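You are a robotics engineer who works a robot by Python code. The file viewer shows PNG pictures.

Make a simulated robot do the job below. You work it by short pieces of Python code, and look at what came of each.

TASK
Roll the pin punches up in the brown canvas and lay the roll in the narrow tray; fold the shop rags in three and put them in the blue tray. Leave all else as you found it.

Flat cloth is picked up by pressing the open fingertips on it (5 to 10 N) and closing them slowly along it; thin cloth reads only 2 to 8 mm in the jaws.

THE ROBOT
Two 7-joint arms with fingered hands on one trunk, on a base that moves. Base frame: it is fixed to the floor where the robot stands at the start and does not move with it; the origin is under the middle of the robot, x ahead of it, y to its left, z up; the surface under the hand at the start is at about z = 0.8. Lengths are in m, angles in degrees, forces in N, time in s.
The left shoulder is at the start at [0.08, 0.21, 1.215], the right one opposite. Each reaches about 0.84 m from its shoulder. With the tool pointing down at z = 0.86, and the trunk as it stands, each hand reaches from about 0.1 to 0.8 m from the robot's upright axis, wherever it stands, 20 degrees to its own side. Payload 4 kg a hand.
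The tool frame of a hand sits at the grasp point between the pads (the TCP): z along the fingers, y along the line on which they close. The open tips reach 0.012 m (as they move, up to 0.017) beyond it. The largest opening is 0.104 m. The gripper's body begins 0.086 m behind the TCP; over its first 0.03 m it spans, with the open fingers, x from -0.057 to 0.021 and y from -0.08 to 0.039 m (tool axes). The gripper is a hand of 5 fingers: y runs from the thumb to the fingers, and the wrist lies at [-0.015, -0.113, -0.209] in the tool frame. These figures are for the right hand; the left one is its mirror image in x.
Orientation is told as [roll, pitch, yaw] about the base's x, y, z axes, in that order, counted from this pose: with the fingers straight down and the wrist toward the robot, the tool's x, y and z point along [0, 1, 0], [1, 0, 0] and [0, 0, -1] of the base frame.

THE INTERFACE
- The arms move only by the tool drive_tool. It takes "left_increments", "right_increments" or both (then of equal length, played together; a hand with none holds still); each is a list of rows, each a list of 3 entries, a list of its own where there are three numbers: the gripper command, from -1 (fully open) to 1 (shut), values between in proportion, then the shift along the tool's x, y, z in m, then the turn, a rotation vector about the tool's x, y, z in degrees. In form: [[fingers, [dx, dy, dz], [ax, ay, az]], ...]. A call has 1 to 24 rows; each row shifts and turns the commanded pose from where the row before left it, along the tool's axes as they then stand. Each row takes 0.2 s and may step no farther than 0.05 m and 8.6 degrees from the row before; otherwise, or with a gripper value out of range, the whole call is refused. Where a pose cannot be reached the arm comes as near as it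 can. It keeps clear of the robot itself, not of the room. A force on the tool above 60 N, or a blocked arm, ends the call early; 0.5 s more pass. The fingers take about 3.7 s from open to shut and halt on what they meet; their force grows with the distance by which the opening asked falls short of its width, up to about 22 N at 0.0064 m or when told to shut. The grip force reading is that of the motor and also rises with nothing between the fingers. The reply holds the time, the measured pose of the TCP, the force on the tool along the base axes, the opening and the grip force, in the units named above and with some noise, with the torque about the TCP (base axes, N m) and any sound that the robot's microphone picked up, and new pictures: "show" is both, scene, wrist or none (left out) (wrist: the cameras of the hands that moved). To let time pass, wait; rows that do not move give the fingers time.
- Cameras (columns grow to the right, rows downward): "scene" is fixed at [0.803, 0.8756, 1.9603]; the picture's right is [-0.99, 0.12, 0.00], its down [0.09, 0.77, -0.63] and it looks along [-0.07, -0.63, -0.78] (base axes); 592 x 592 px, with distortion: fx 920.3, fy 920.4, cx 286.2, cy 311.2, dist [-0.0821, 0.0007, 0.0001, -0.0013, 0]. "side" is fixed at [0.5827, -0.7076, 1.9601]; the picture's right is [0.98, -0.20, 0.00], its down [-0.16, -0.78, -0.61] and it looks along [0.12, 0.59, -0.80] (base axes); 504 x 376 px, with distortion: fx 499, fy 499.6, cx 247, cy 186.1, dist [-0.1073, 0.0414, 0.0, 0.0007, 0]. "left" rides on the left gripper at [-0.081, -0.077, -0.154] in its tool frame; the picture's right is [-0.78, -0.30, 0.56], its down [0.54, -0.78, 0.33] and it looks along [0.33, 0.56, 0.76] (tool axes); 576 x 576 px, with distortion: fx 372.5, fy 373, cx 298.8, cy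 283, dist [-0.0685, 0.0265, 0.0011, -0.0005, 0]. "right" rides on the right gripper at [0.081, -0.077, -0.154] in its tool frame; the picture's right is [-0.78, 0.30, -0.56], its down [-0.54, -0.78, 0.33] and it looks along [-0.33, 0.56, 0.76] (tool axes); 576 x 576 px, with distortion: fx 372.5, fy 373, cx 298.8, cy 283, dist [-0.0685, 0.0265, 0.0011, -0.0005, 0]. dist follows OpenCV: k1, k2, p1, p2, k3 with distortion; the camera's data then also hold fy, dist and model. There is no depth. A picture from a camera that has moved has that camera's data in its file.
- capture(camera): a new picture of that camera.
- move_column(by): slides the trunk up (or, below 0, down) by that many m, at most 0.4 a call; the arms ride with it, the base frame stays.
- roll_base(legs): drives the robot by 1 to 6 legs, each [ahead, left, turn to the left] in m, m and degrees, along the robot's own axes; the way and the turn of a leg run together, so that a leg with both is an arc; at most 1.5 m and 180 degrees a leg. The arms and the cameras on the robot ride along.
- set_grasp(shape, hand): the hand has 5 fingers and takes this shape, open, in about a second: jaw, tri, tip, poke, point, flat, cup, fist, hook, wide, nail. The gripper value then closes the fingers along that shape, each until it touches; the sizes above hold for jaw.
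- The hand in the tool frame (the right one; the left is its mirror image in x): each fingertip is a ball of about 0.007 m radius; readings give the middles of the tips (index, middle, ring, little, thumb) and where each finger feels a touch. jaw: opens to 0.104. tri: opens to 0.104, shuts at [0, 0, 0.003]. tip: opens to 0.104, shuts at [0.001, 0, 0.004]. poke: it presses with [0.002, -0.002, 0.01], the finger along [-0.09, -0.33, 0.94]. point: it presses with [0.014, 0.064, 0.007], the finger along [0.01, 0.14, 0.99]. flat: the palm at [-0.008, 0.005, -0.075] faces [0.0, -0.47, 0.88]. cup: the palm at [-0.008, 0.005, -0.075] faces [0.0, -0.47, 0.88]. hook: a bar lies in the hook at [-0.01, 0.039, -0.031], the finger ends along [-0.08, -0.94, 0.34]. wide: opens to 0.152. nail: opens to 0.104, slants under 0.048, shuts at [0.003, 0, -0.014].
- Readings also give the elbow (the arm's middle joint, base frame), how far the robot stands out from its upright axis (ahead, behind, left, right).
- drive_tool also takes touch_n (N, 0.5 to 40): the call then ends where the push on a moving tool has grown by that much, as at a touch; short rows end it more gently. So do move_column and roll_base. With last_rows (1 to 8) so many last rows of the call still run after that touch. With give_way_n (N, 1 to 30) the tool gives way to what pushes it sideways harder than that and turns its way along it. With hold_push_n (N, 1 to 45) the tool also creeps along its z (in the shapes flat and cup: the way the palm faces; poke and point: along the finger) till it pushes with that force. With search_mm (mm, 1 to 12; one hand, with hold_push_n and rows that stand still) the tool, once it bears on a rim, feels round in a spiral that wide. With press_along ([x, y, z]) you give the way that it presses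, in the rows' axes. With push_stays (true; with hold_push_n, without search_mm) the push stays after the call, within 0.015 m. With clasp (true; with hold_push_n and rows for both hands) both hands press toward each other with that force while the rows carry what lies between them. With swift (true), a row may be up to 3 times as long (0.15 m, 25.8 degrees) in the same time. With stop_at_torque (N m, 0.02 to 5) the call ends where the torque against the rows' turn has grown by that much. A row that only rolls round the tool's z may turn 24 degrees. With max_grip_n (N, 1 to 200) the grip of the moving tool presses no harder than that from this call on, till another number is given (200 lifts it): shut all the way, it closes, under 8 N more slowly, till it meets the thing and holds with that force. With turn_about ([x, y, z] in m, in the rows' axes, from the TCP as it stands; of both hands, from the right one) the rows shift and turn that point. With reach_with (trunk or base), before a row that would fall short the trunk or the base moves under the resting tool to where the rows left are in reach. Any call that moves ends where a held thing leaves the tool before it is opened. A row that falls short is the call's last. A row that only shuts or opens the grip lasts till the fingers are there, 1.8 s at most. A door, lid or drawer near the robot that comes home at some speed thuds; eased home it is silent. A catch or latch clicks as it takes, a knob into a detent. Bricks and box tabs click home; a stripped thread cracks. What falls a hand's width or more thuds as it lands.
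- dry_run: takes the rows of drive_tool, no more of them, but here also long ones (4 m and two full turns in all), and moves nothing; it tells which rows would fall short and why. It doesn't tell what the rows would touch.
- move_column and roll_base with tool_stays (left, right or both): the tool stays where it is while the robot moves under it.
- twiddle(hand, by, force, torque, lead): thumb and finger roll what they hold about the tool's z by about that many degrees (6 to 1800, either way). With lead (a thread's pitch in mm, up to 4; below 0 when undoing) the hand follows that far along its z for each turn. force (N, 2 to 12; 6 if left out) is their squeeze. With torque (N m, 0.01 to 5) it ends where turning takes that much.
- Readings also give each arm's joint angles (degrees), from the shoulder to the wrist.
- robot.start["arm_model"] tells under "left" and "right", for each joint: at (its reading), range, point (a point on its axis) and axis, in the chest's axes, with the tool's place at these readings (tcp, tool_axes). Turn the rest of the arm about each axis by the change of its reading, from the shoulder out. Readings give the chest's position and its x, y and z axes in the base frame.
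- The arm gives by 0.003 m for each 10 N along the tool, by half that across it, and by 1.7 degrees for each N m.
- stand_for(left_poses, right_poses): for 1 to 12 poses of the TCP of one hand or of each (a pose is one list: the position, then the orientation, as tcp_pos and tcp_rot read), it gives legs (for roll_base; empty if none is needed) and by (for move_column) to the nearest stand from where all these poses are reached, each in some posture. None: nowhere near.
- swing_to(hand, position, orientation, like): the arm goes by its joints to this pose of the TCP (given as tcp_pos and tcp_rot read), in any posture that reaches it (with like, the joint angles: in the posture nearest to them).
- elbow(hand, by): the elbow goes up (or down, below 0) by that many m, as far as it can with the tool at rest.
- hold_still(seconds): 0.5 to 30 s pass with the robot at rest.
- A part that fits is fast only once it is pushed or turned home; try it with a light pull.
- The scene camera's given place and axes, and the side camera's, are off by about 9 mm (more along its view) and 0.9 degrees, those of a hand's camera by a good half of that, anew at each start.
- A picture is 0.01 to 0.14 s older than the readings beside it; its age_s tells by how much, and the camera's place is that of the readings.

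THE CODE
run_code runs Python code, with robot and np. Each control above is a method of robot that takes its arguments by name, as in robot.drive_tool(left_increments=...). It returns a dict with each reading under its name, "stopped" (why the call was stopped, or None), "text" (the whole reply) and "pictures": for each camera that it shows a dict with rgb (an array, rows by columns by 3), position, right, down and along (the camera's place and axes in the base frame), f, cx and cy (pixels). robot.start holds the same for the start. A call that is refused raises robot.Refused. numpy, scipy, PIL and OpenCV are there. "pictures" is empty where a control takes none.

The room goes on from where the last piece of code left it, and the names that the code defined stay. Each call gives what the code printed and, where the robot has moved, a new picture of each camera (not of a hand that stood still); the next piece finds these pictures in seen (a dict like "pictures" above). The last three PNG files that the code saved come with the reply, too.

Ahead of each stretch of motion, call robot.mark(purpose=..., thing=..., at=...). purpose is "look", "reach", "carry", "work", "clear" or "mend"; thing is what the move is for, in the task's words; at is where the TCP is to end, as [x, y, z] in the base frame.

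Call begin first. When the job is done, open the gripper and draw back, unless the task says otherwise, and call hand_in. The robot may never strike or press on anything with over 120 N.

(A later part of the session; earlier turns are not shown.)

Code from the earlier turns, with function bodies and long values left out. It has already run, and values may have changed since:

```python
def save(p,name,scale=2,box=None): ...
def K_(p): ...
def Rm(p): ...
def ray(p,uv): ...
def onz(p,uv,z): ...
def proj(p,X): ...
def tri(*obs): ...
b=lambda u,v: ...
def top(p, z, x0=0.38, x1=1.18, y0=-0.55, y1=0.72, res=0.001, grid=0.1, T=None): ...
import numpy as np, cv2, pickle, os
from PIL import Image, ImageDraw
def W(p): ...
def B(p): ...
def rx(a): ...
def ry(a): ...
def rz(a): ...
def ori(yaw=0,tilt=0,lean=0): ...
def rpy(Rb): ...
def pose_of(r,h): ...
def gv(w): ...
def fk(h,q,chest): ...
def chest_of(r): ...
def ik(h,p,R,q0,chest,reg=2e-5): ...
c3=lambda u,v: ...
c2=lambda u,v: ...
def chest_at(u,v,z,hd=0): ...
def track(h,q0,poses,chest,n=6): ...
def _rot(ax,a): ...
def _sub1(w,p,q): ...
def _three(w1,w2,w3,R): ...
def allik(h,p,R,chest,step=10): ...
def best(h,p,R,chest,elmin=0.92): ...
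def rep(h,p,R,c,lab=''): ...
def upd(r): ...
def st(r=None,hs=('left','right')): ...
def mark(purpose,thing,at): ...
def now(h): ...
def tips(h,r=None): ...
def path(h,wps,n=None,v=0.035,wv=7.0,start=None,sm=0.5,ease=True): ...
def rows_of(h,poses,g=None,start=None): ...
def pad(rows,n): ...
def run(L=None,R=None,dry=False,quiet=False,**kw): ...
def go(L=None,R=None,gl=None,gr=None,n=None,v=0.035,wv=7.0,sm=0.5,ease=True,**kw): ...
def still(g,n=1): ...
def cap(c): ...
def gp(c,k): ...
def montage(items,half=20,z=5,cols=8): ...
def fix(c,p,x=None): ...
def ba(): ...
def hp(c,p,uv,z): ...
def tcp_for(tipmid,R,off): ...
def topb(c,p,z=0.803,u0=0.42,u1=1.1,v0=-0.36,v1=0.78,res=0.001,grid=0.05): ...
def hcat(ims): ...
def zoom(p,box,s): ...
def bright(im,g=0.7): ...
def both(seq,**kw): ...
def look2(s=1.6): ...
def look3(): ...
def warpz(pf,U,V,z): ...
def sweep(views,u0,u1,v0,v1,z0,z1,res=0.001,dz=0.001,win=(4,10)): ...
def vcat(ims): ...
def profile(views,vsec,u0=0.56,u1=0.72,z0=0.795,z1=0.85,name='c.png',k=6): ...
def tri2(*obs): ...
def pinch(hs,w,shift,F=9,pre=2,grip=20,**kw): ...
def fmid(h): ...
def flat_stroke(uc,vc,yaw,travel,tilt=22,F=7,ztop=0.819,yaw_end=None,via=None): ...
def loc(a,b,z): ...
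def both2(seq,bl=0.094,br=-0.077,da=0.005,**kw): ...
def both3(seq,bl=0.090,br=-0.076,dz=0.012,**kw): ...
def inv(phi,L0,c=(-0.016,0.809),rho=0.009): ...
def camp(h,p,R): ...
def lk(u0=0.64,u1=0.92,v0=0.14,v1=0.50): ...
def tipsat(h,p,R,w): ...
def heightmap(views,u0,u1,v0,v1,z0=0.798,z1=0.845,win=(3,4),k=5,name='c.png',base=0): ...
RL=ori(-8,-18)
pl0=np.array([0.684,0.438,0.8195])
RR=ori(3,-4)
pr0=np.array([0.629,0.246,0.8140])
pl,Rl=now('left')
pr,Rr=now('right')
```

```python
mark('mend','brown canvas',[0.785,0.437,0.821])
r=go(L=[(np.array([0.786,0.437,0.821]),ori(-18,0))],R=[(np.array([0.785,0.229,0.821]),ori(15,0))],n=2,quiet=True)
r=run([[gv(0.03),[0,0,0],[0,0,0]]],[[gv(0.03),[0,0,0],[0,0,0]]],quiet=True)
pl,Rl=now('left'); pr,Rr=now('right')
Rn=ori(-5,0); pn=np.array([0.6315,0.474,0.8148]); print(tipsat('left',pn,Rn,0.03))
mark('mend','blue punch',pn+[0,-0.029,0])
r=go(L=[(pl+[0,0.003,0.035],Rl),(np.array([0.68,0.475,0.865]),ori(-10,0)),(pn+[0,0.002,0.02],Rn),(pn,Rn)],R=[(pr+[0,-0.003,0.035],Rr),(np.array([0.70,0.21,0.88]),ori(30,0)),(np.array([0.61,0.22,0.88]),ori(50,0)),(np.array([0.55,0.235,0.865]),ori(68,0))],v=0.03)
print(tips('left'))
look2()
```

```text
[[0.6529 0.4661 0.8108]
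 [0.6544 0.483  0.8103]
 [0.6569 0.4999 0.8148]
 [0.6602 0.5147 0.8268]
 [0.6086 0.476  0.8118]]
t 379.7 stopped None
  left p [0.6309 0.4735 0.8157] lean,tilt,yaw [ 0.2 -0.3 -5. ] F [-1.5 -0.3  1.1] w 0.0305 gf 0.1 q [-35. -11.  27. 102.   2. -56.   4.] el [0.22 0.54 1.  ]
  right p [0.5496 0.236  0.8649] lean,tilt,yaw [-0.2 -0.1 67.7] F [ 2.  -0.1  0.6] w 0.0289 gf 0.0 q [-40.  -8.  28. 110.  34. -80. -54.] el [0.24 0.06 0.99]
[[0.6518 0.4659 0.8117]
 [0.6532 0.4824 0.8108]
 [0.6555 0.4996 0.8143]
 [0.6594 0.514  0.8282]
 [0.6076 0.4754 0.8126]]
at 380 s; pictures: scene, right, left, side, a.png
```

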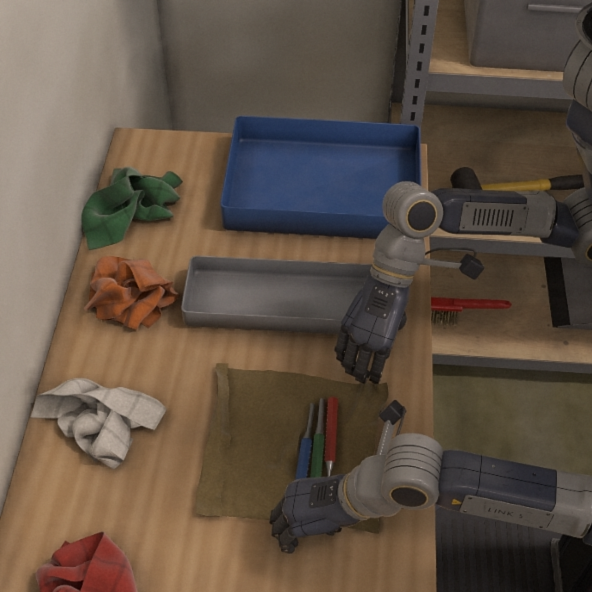

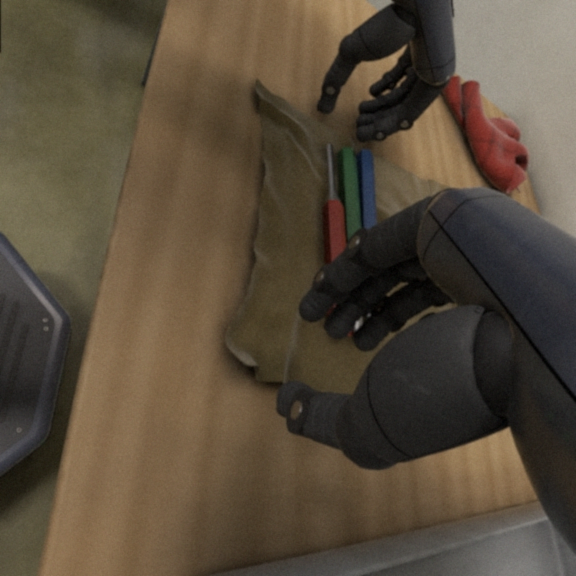

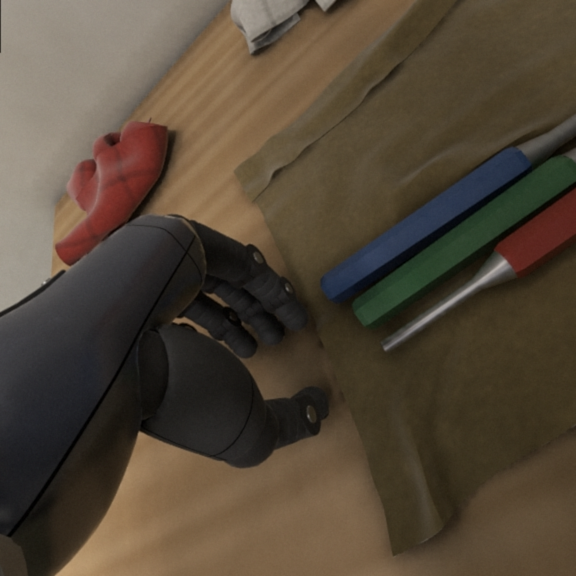

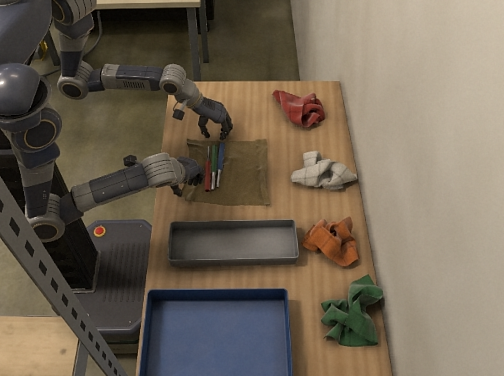

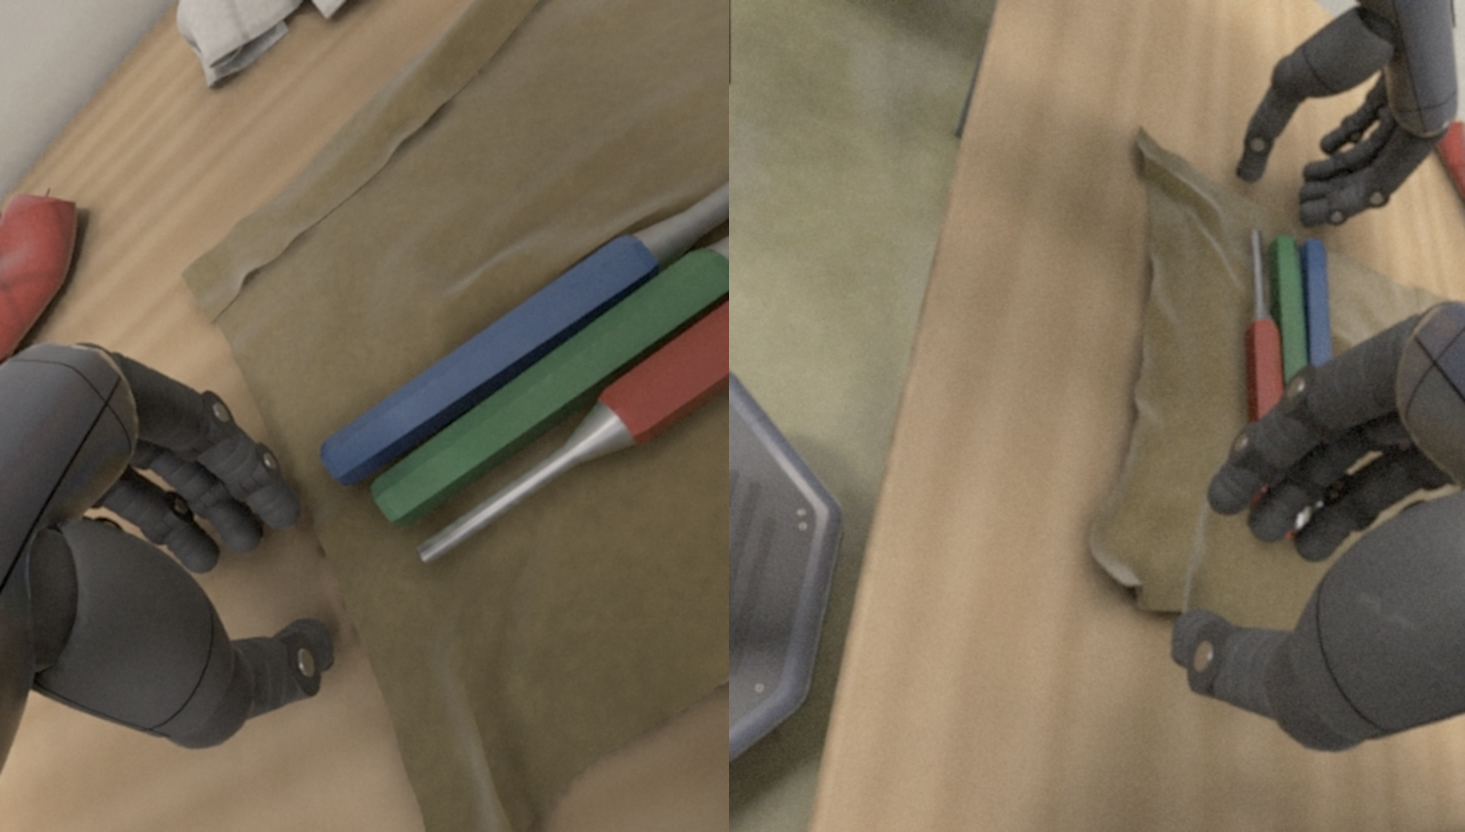

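```python
p,R=now('left')
r=go(L=[(np.array([0.6315,0.446,0.816]),R)],n=5,quiet=True)
mark('reach','brown canvas',[0.555,0.45,0.86])
r=go(L=[(np.array([0.628,0.452,0.845]),ori(-12,0)),(np.array([0.59,0.458,0.865]),ori(-42,0)),(np.array([0.555,0.462,0.865]),ori(-70,0))],v=0.03)
V=[(c,cap(c)) for c in ('scene','side','right','left')];D=dict(V)
hcat([bright(topb(c,D[c],0.804,0.50,0.70,0.19,0.51,0.00045,0.02)) for c in ('right','left')]).save('a.png')
hcat([bright(topb(c,D[c],0.804,0.50,0.82,0.19,0.51,0.00045,0.02)) for c in ('scene','side')]).save('b.png')
heightmap([V[2],V[3],V[0]],0.51,0.62,0.21,0.49,z1=0.83,win=(4,3))
```

```text
t 383.8 stopped None
  left p [0.5546 0.4621 0.8658] lean,tilt,yaw [  0.2   0.5 -69.8] F [-0.6  0.2  1.4] w 0.0305 gf 0.1 q [-34.  -6.  46. 107.  42. -94. -75.] el [0.24 0.52 0.99]
at 384 s; pictures: scene, left, side, a.png, b.png, c.png
```

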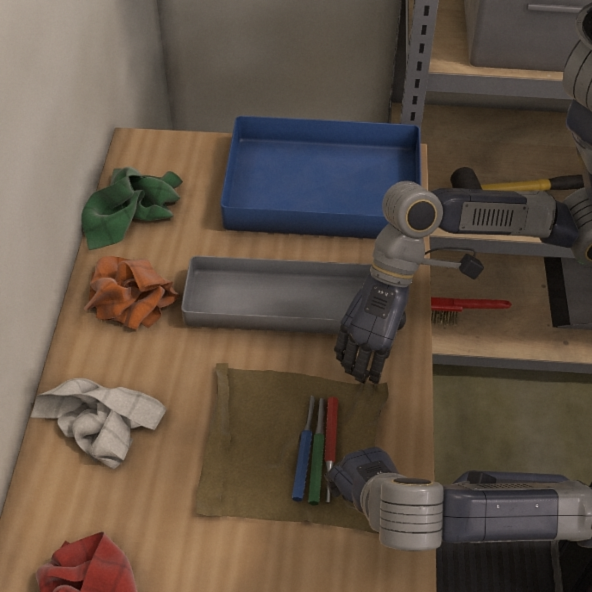

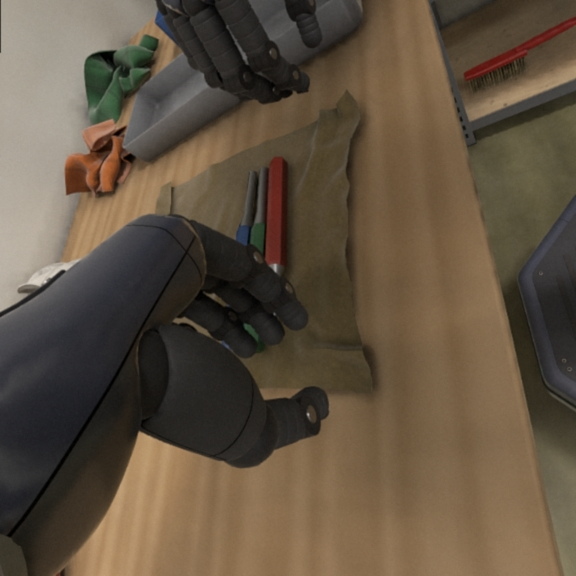

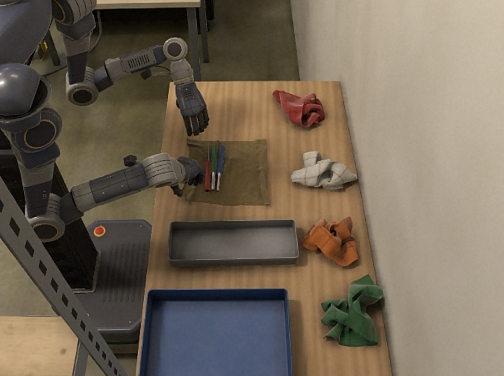

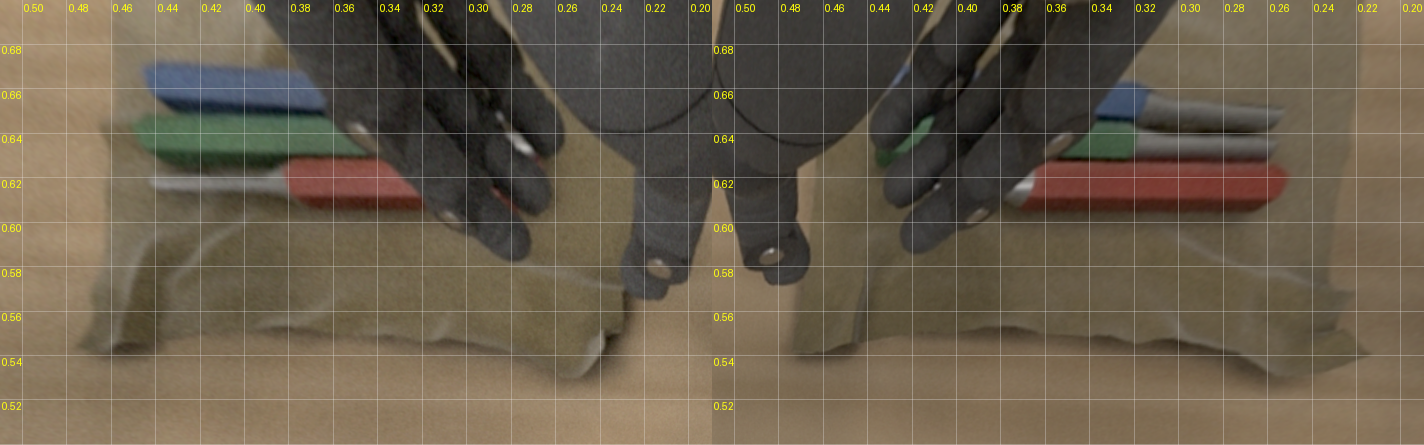

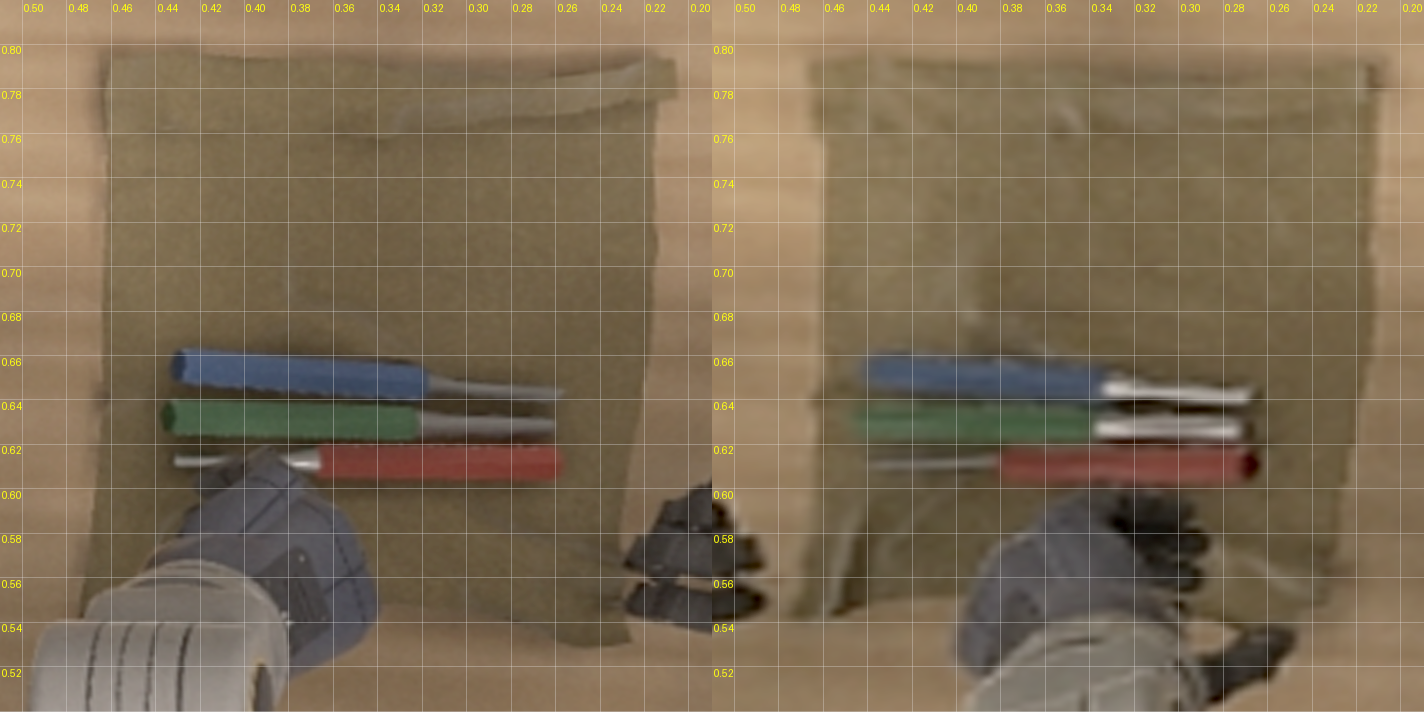

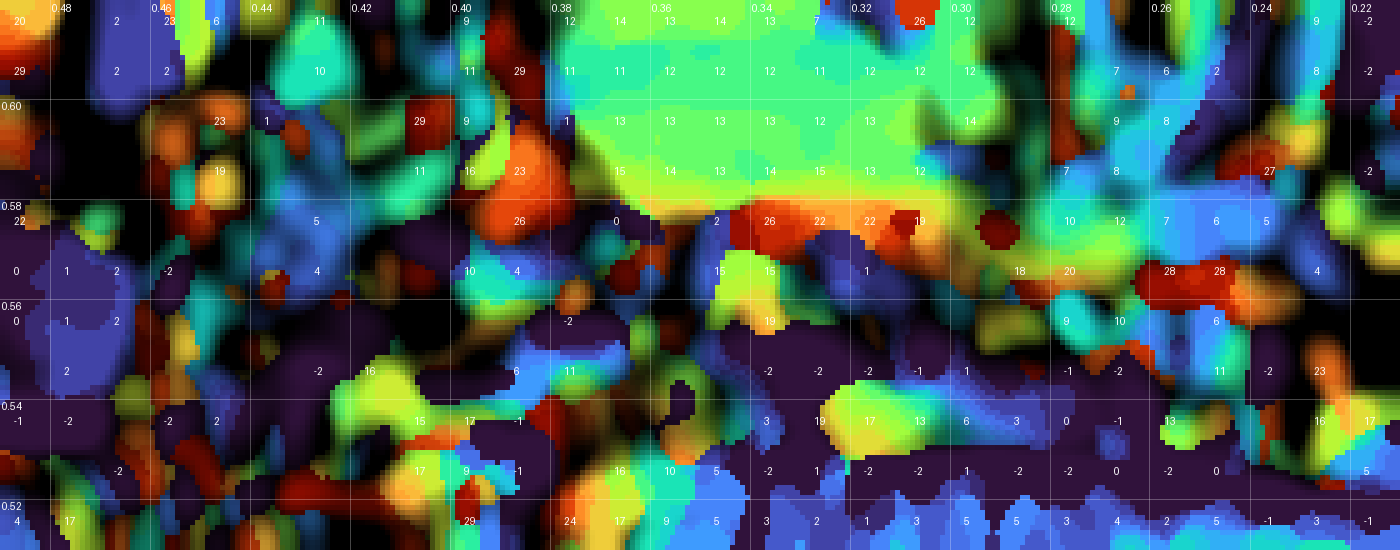

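```python
RL=ori(-78,1); pl0=np.array([0.5575,0.4485,0.8135]); print(tipsat('left',pl0,RL,0.027))
RR=ori(78,-1.5); pr0=np.array([0.5415,0.243,0.8135]); print(tipsat('right',pr0,RR,0.03))
mark('reach','brown canvas',pl0)
r=go(L=[(pl0+[0,0.002,0.018],RL),(pl0,RL)],R=[(pr0+[0,-0.002,0.018],RR),(pr0,RR)],gl=gv(0.027),gr=gv(0.03),n=6,quiet=True)
r=run(still(gv(0.027),2),still(gv(0.03),2),hold_push_n=8,quiet=True)
look2(); Image.open('a.png').save('c.png')
r=run([[1,[0,0.002,0],[0,0,0]]]*5+still(1,2),[[1,[0,0.0024,0],[0,0,0]]]*5+still(1,2),hold_push_n=8,max_grip_n=20)
r=run(still(1,1),still(1,1),quiet=True)
pl,Rl=now('left'); pr,Rr=now('right')
mark('work','brown canvas',pl+[0.008,0,0.025])
r=go(L=[(pl+[0.008,0.002,0.025],Rl)],R=[(pr+[0.008,-0.002,0.025],Rr)],n=4)
look2()
```

```text
[[0.5559 0.4271 0.8099]
 [0.5725 0.4307 0.8094]
 [0.5894 0.4333 0.8139]
 [0.6044 0.4347 0.8259]
 [0.553  0.4695 0.8101]]
[[0.5402 0.2657 0.8089]
 [0.5568 0.2621 0.8084]
 [0.5737 0.2597 0.8129]
 [0.5888 0.2588 0.8248]
 [0.5367 0.2204 0.8111]]
t 388.3 stopped None
  left p [0.5601 0.4383 0.8135] lean,tilt,yaw [ -0.2   0.8 -77.9] F [-0.9  1.2  7.8] w 0.0 gf 20.0 q [-36.  -4.  44.  95.  40. -89. -85.] el [0.25 0.52 0.99]
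  right p [0.5438 0.2555 0.8125] lean,tilt,yaw [ 0.1 -1.1 78.3] F [-0.1  0.2  8.4] w 0.0 gf 20.2 q [-41.  -6.  26.  98.  35. -77. -66.] el [0.25 0.06 0.99]
  > right_touch: [-, -, -, -, [0.0022, -0.0095, 0.0119]]
t 390.8 stopped None
  left p [0.5672 0.4411 0.8355] lean,tilt,yaw [ -0.4   0.8 -77.9] F [-2.2 -0.7 -0.9] w 0.0 gf 20.0 q [-35.  -1.  45.  98.  38. -95. -84.] el [0.27 0.51 0.99]
  right p [0.5518 0.253  0.8336] lean,tilt,yaw [ 0.2 -1.3 78.3] F [-0.   1.1  0.9] w 0.0 gf 20.0 q [-40.  -4.  27. 101.  34. -82. -64.] el [0.26 0.07 0.99]
at 392 s; pictures: scene, right, left, side, c.png, a.png
```

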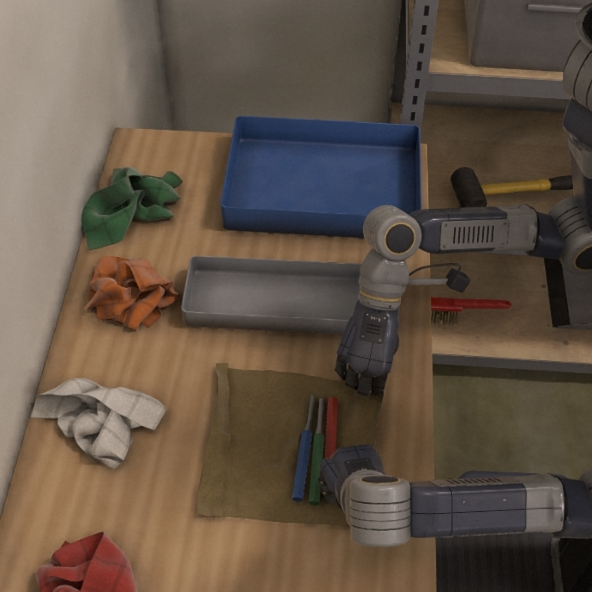

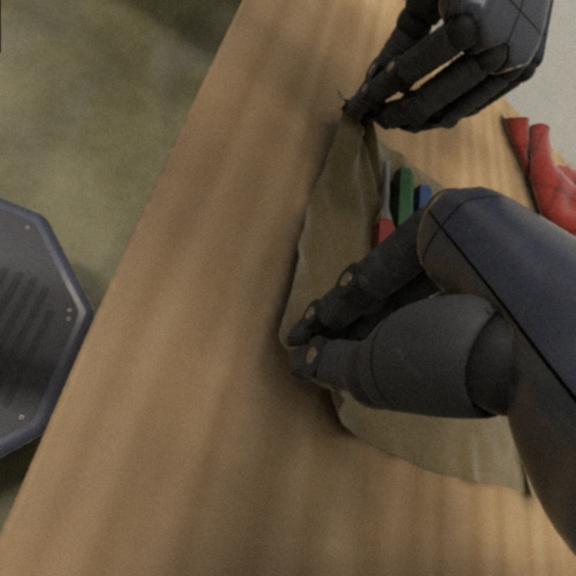

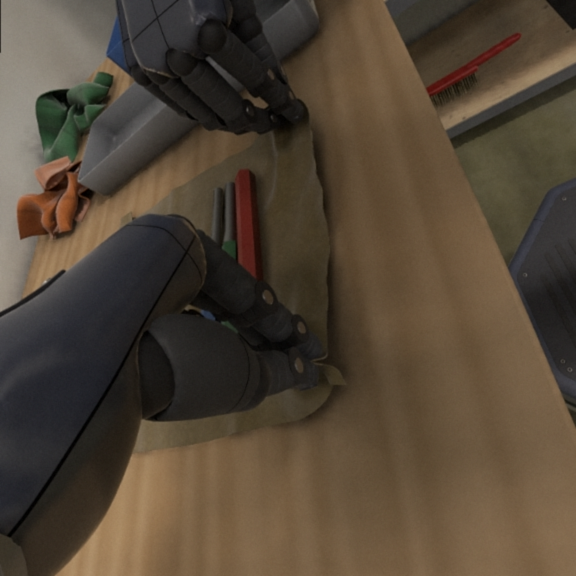

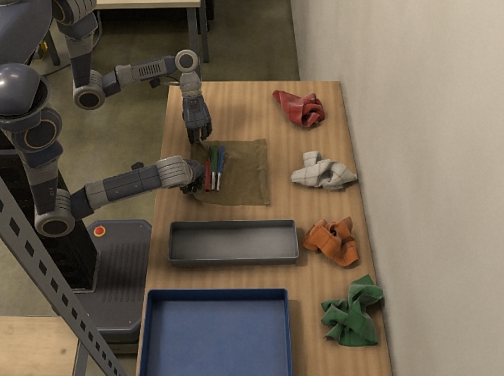

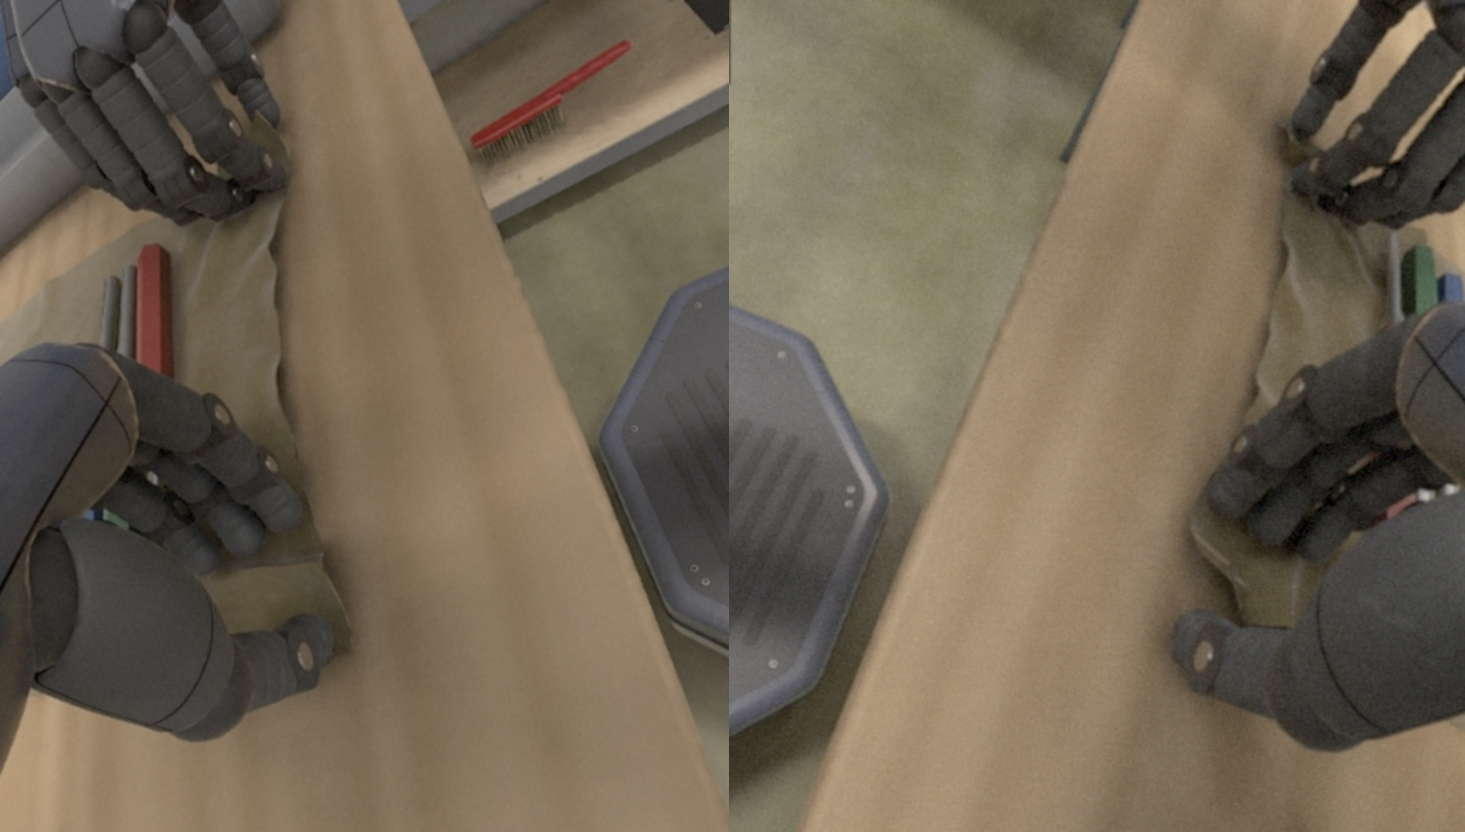

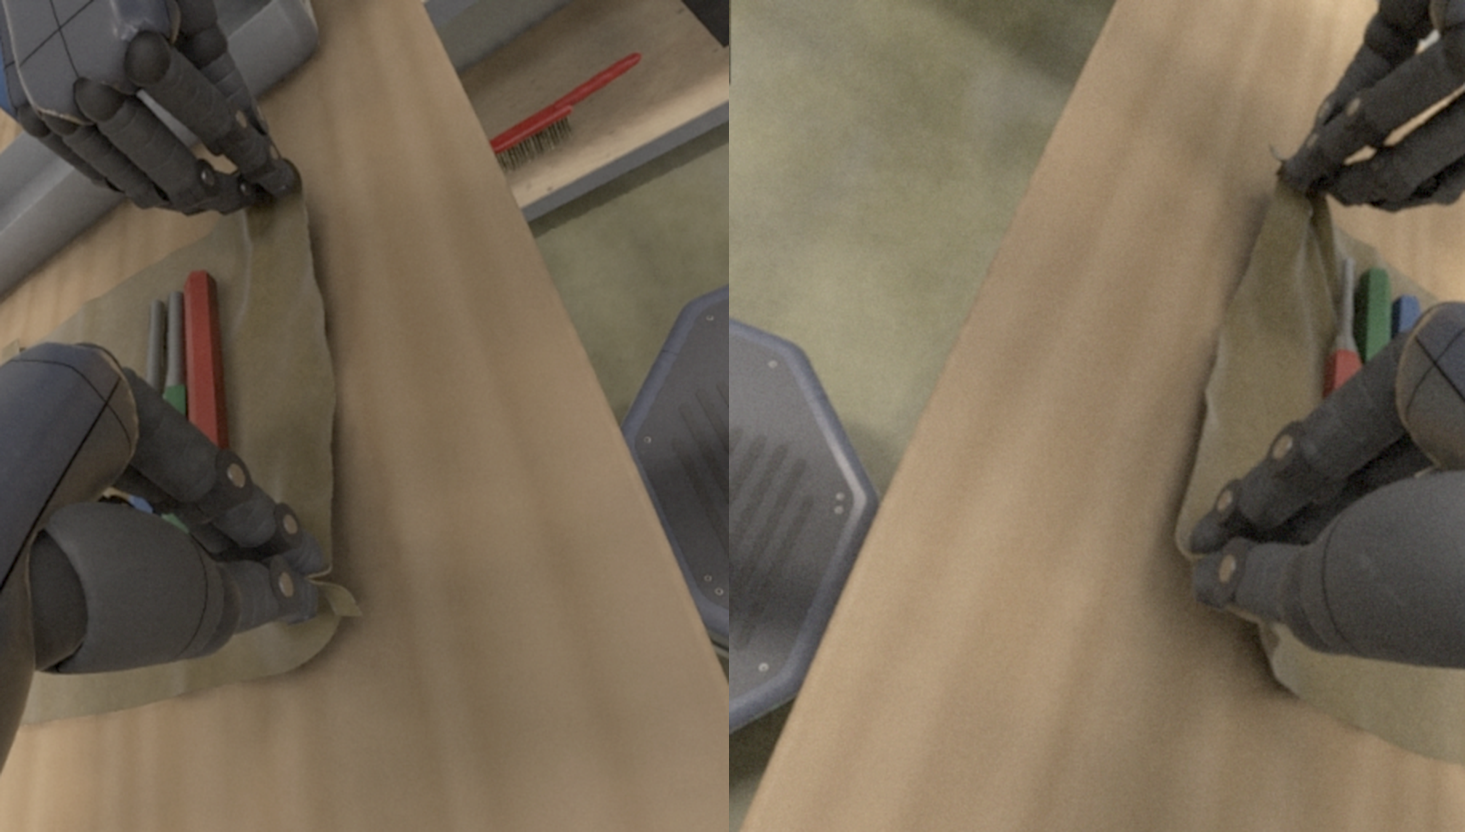

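```python
mark('work','brown canvas',[0.615,0.445,0.877])
r=go(L=[(np.array([0.59,0.444,0.862]),ori(-70,0)),(np.array([0.612,0.446,0.877]),ori(-62,0))],R=[(np.array([0.58,0.251,0.868]),ori(70,0)),(np.array([0.612,0.250,0.889]),ori(62,0))],n=9)
look2()
hcat([bright(zoom(cap('scene'),(190,340,400,540),4)),bright(zoom(cap('side'),(170,115,290,225),7))]).save('b.png')
```

```text
t 394.0 stopped None
  left p [0.6121 0.4456 0.8775] lean,tilt,yaw [  0.3   0.3 -62.3] F [-2.2  0.1  0. ] w 0.0 gf 19.9 q [-33.   5.  45. 102.  32. -94. -69.] el [0.29 0.49 0.99]
  right p [0.6117 0.2493 0.8895] lean,tilt,yaw [-0.2  0.1 61.8] F [0.3 1.2 0.5] w 0.0 gf 19.6 q [-38.   5.  29. 104.  26. -85. -50.] el [0.29 0.1  0.99]
at 395 s; pictures: scene, right, left, side, a.png, b.png
```

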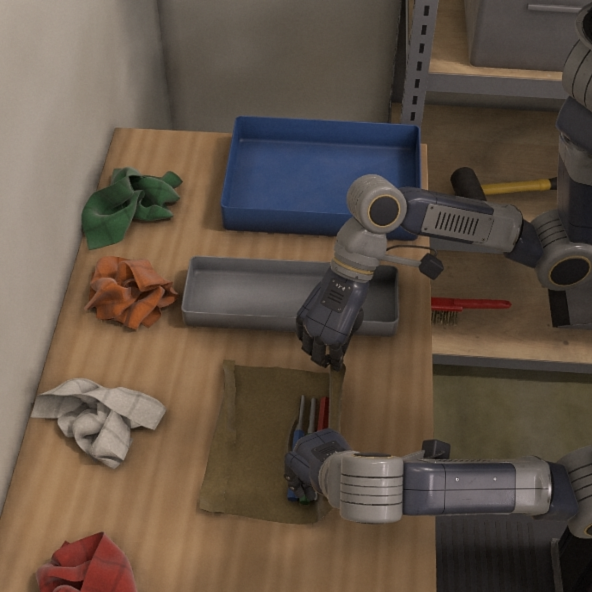

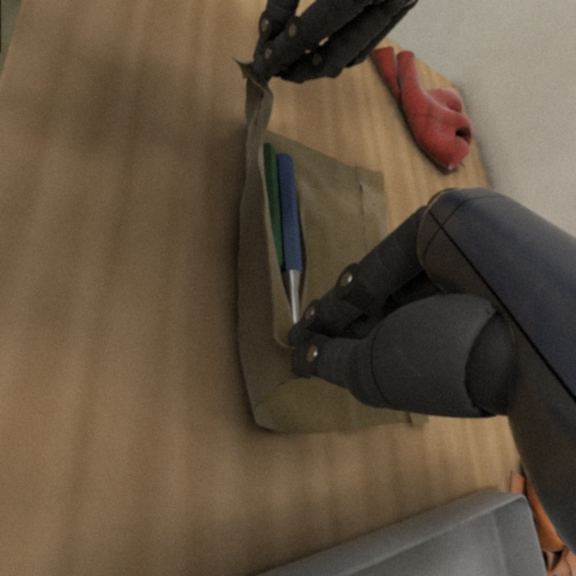

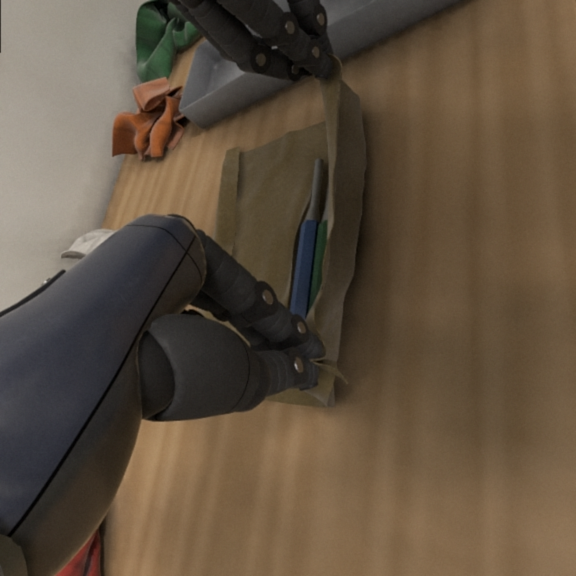

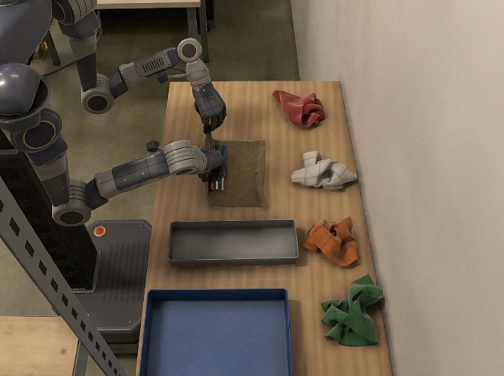

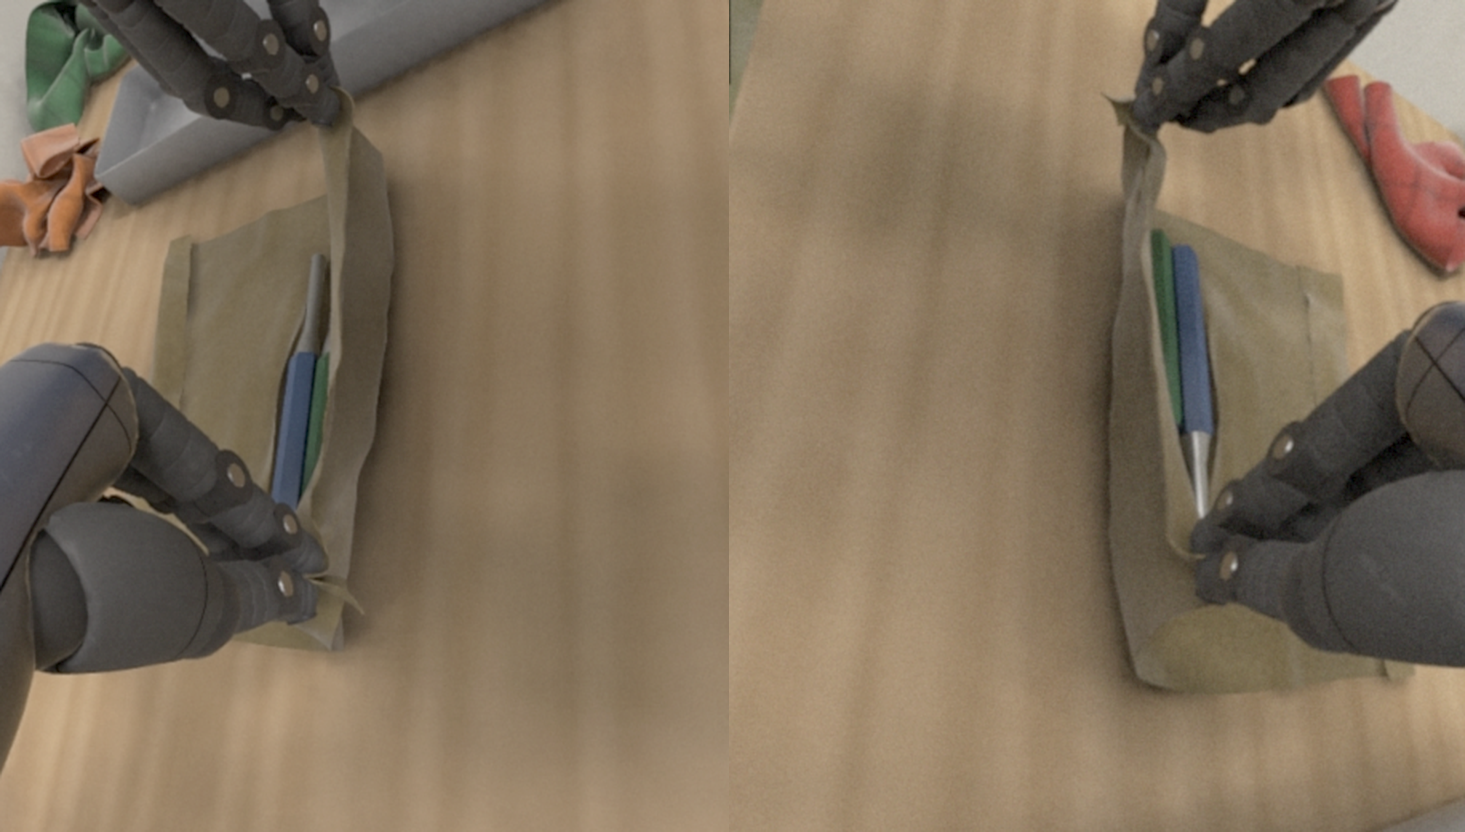

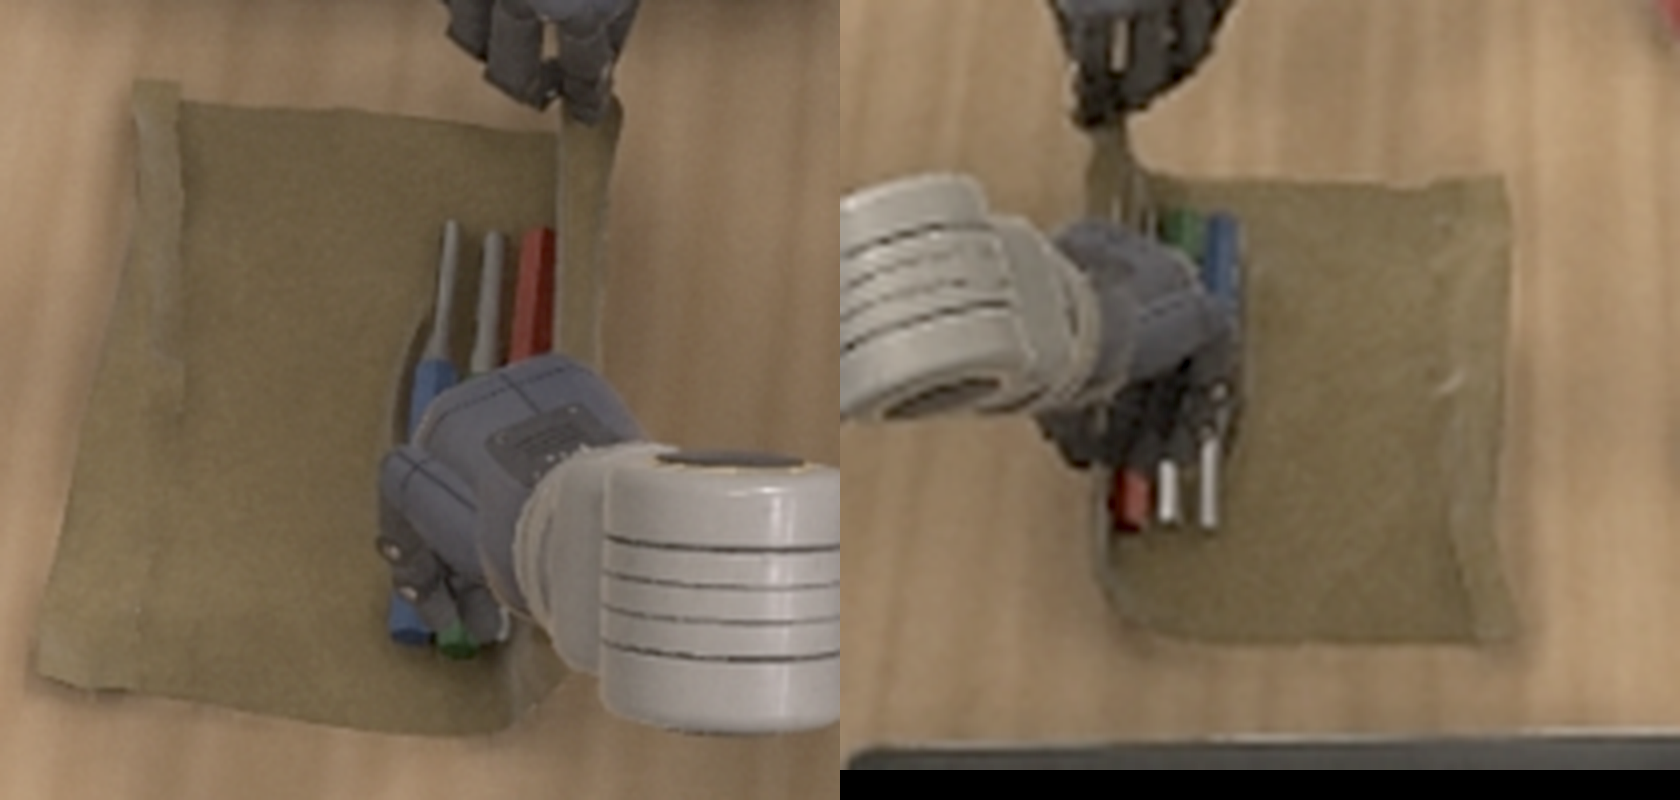

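```python
def inv2(phi,L0,c=(0.625,0.8085),rho=0.009):
    f=np.radians(phi); L=L0-rho*f
    return c[0]-rho*np.cos(f)+L*np.sin(f), c[1]+rho*np.sin(f)+L*np.cos(f)+0.004
Lw=[];Rw=[]
for phi in (20,45,70,90):
    u,z=inv2(phi,0.065); Lw.append((np.array([u,0.447,z]),ori(-62,0)))
    u,z=inv2(phi,0.076); Rw.append((np.array([u,0.249,z]),ori(62,0)))
Lw.append((np.array([0.676,0.447,0.817]),ori(-62,0))); Rw.append((np.array([0.685,0.249,0.8155]),ori(62,0)))
mark('work','brown canvas',Lw[-1][0])
r=go(L=Lw,R=Rw,n=11)
look2()
hcat([bright(zoom(cap('scene'),(190,340,400,540),4)),bright(zoom(cap('side'),(170,115,290,225),7))]).save('b.png')
```

```text
t 397.7 stopped None
  left p [0.6763 0.4477 0.8183] lean,tilt,yaw [  0.   -0.  -61.9] F [-1.3  0.3  5.8] w 0.0 gf 20.0 q [-26.  17.  44.  80.  25. -85. -80.] el [0.35 0.46 1.  ]
  right p [0.6851 0.2504 0.8158] lean,tilt,yaw [ 0.  -0.1 62.3] F [-1.3  1.3  4. ] w 0.0 gf 20.6 q [-31.  17.  29.  78.  24. -74. -64.] el [0.35 0.13 0.99]
at 400 s; pictures: scene, right, left, side, a.png, b.png
```

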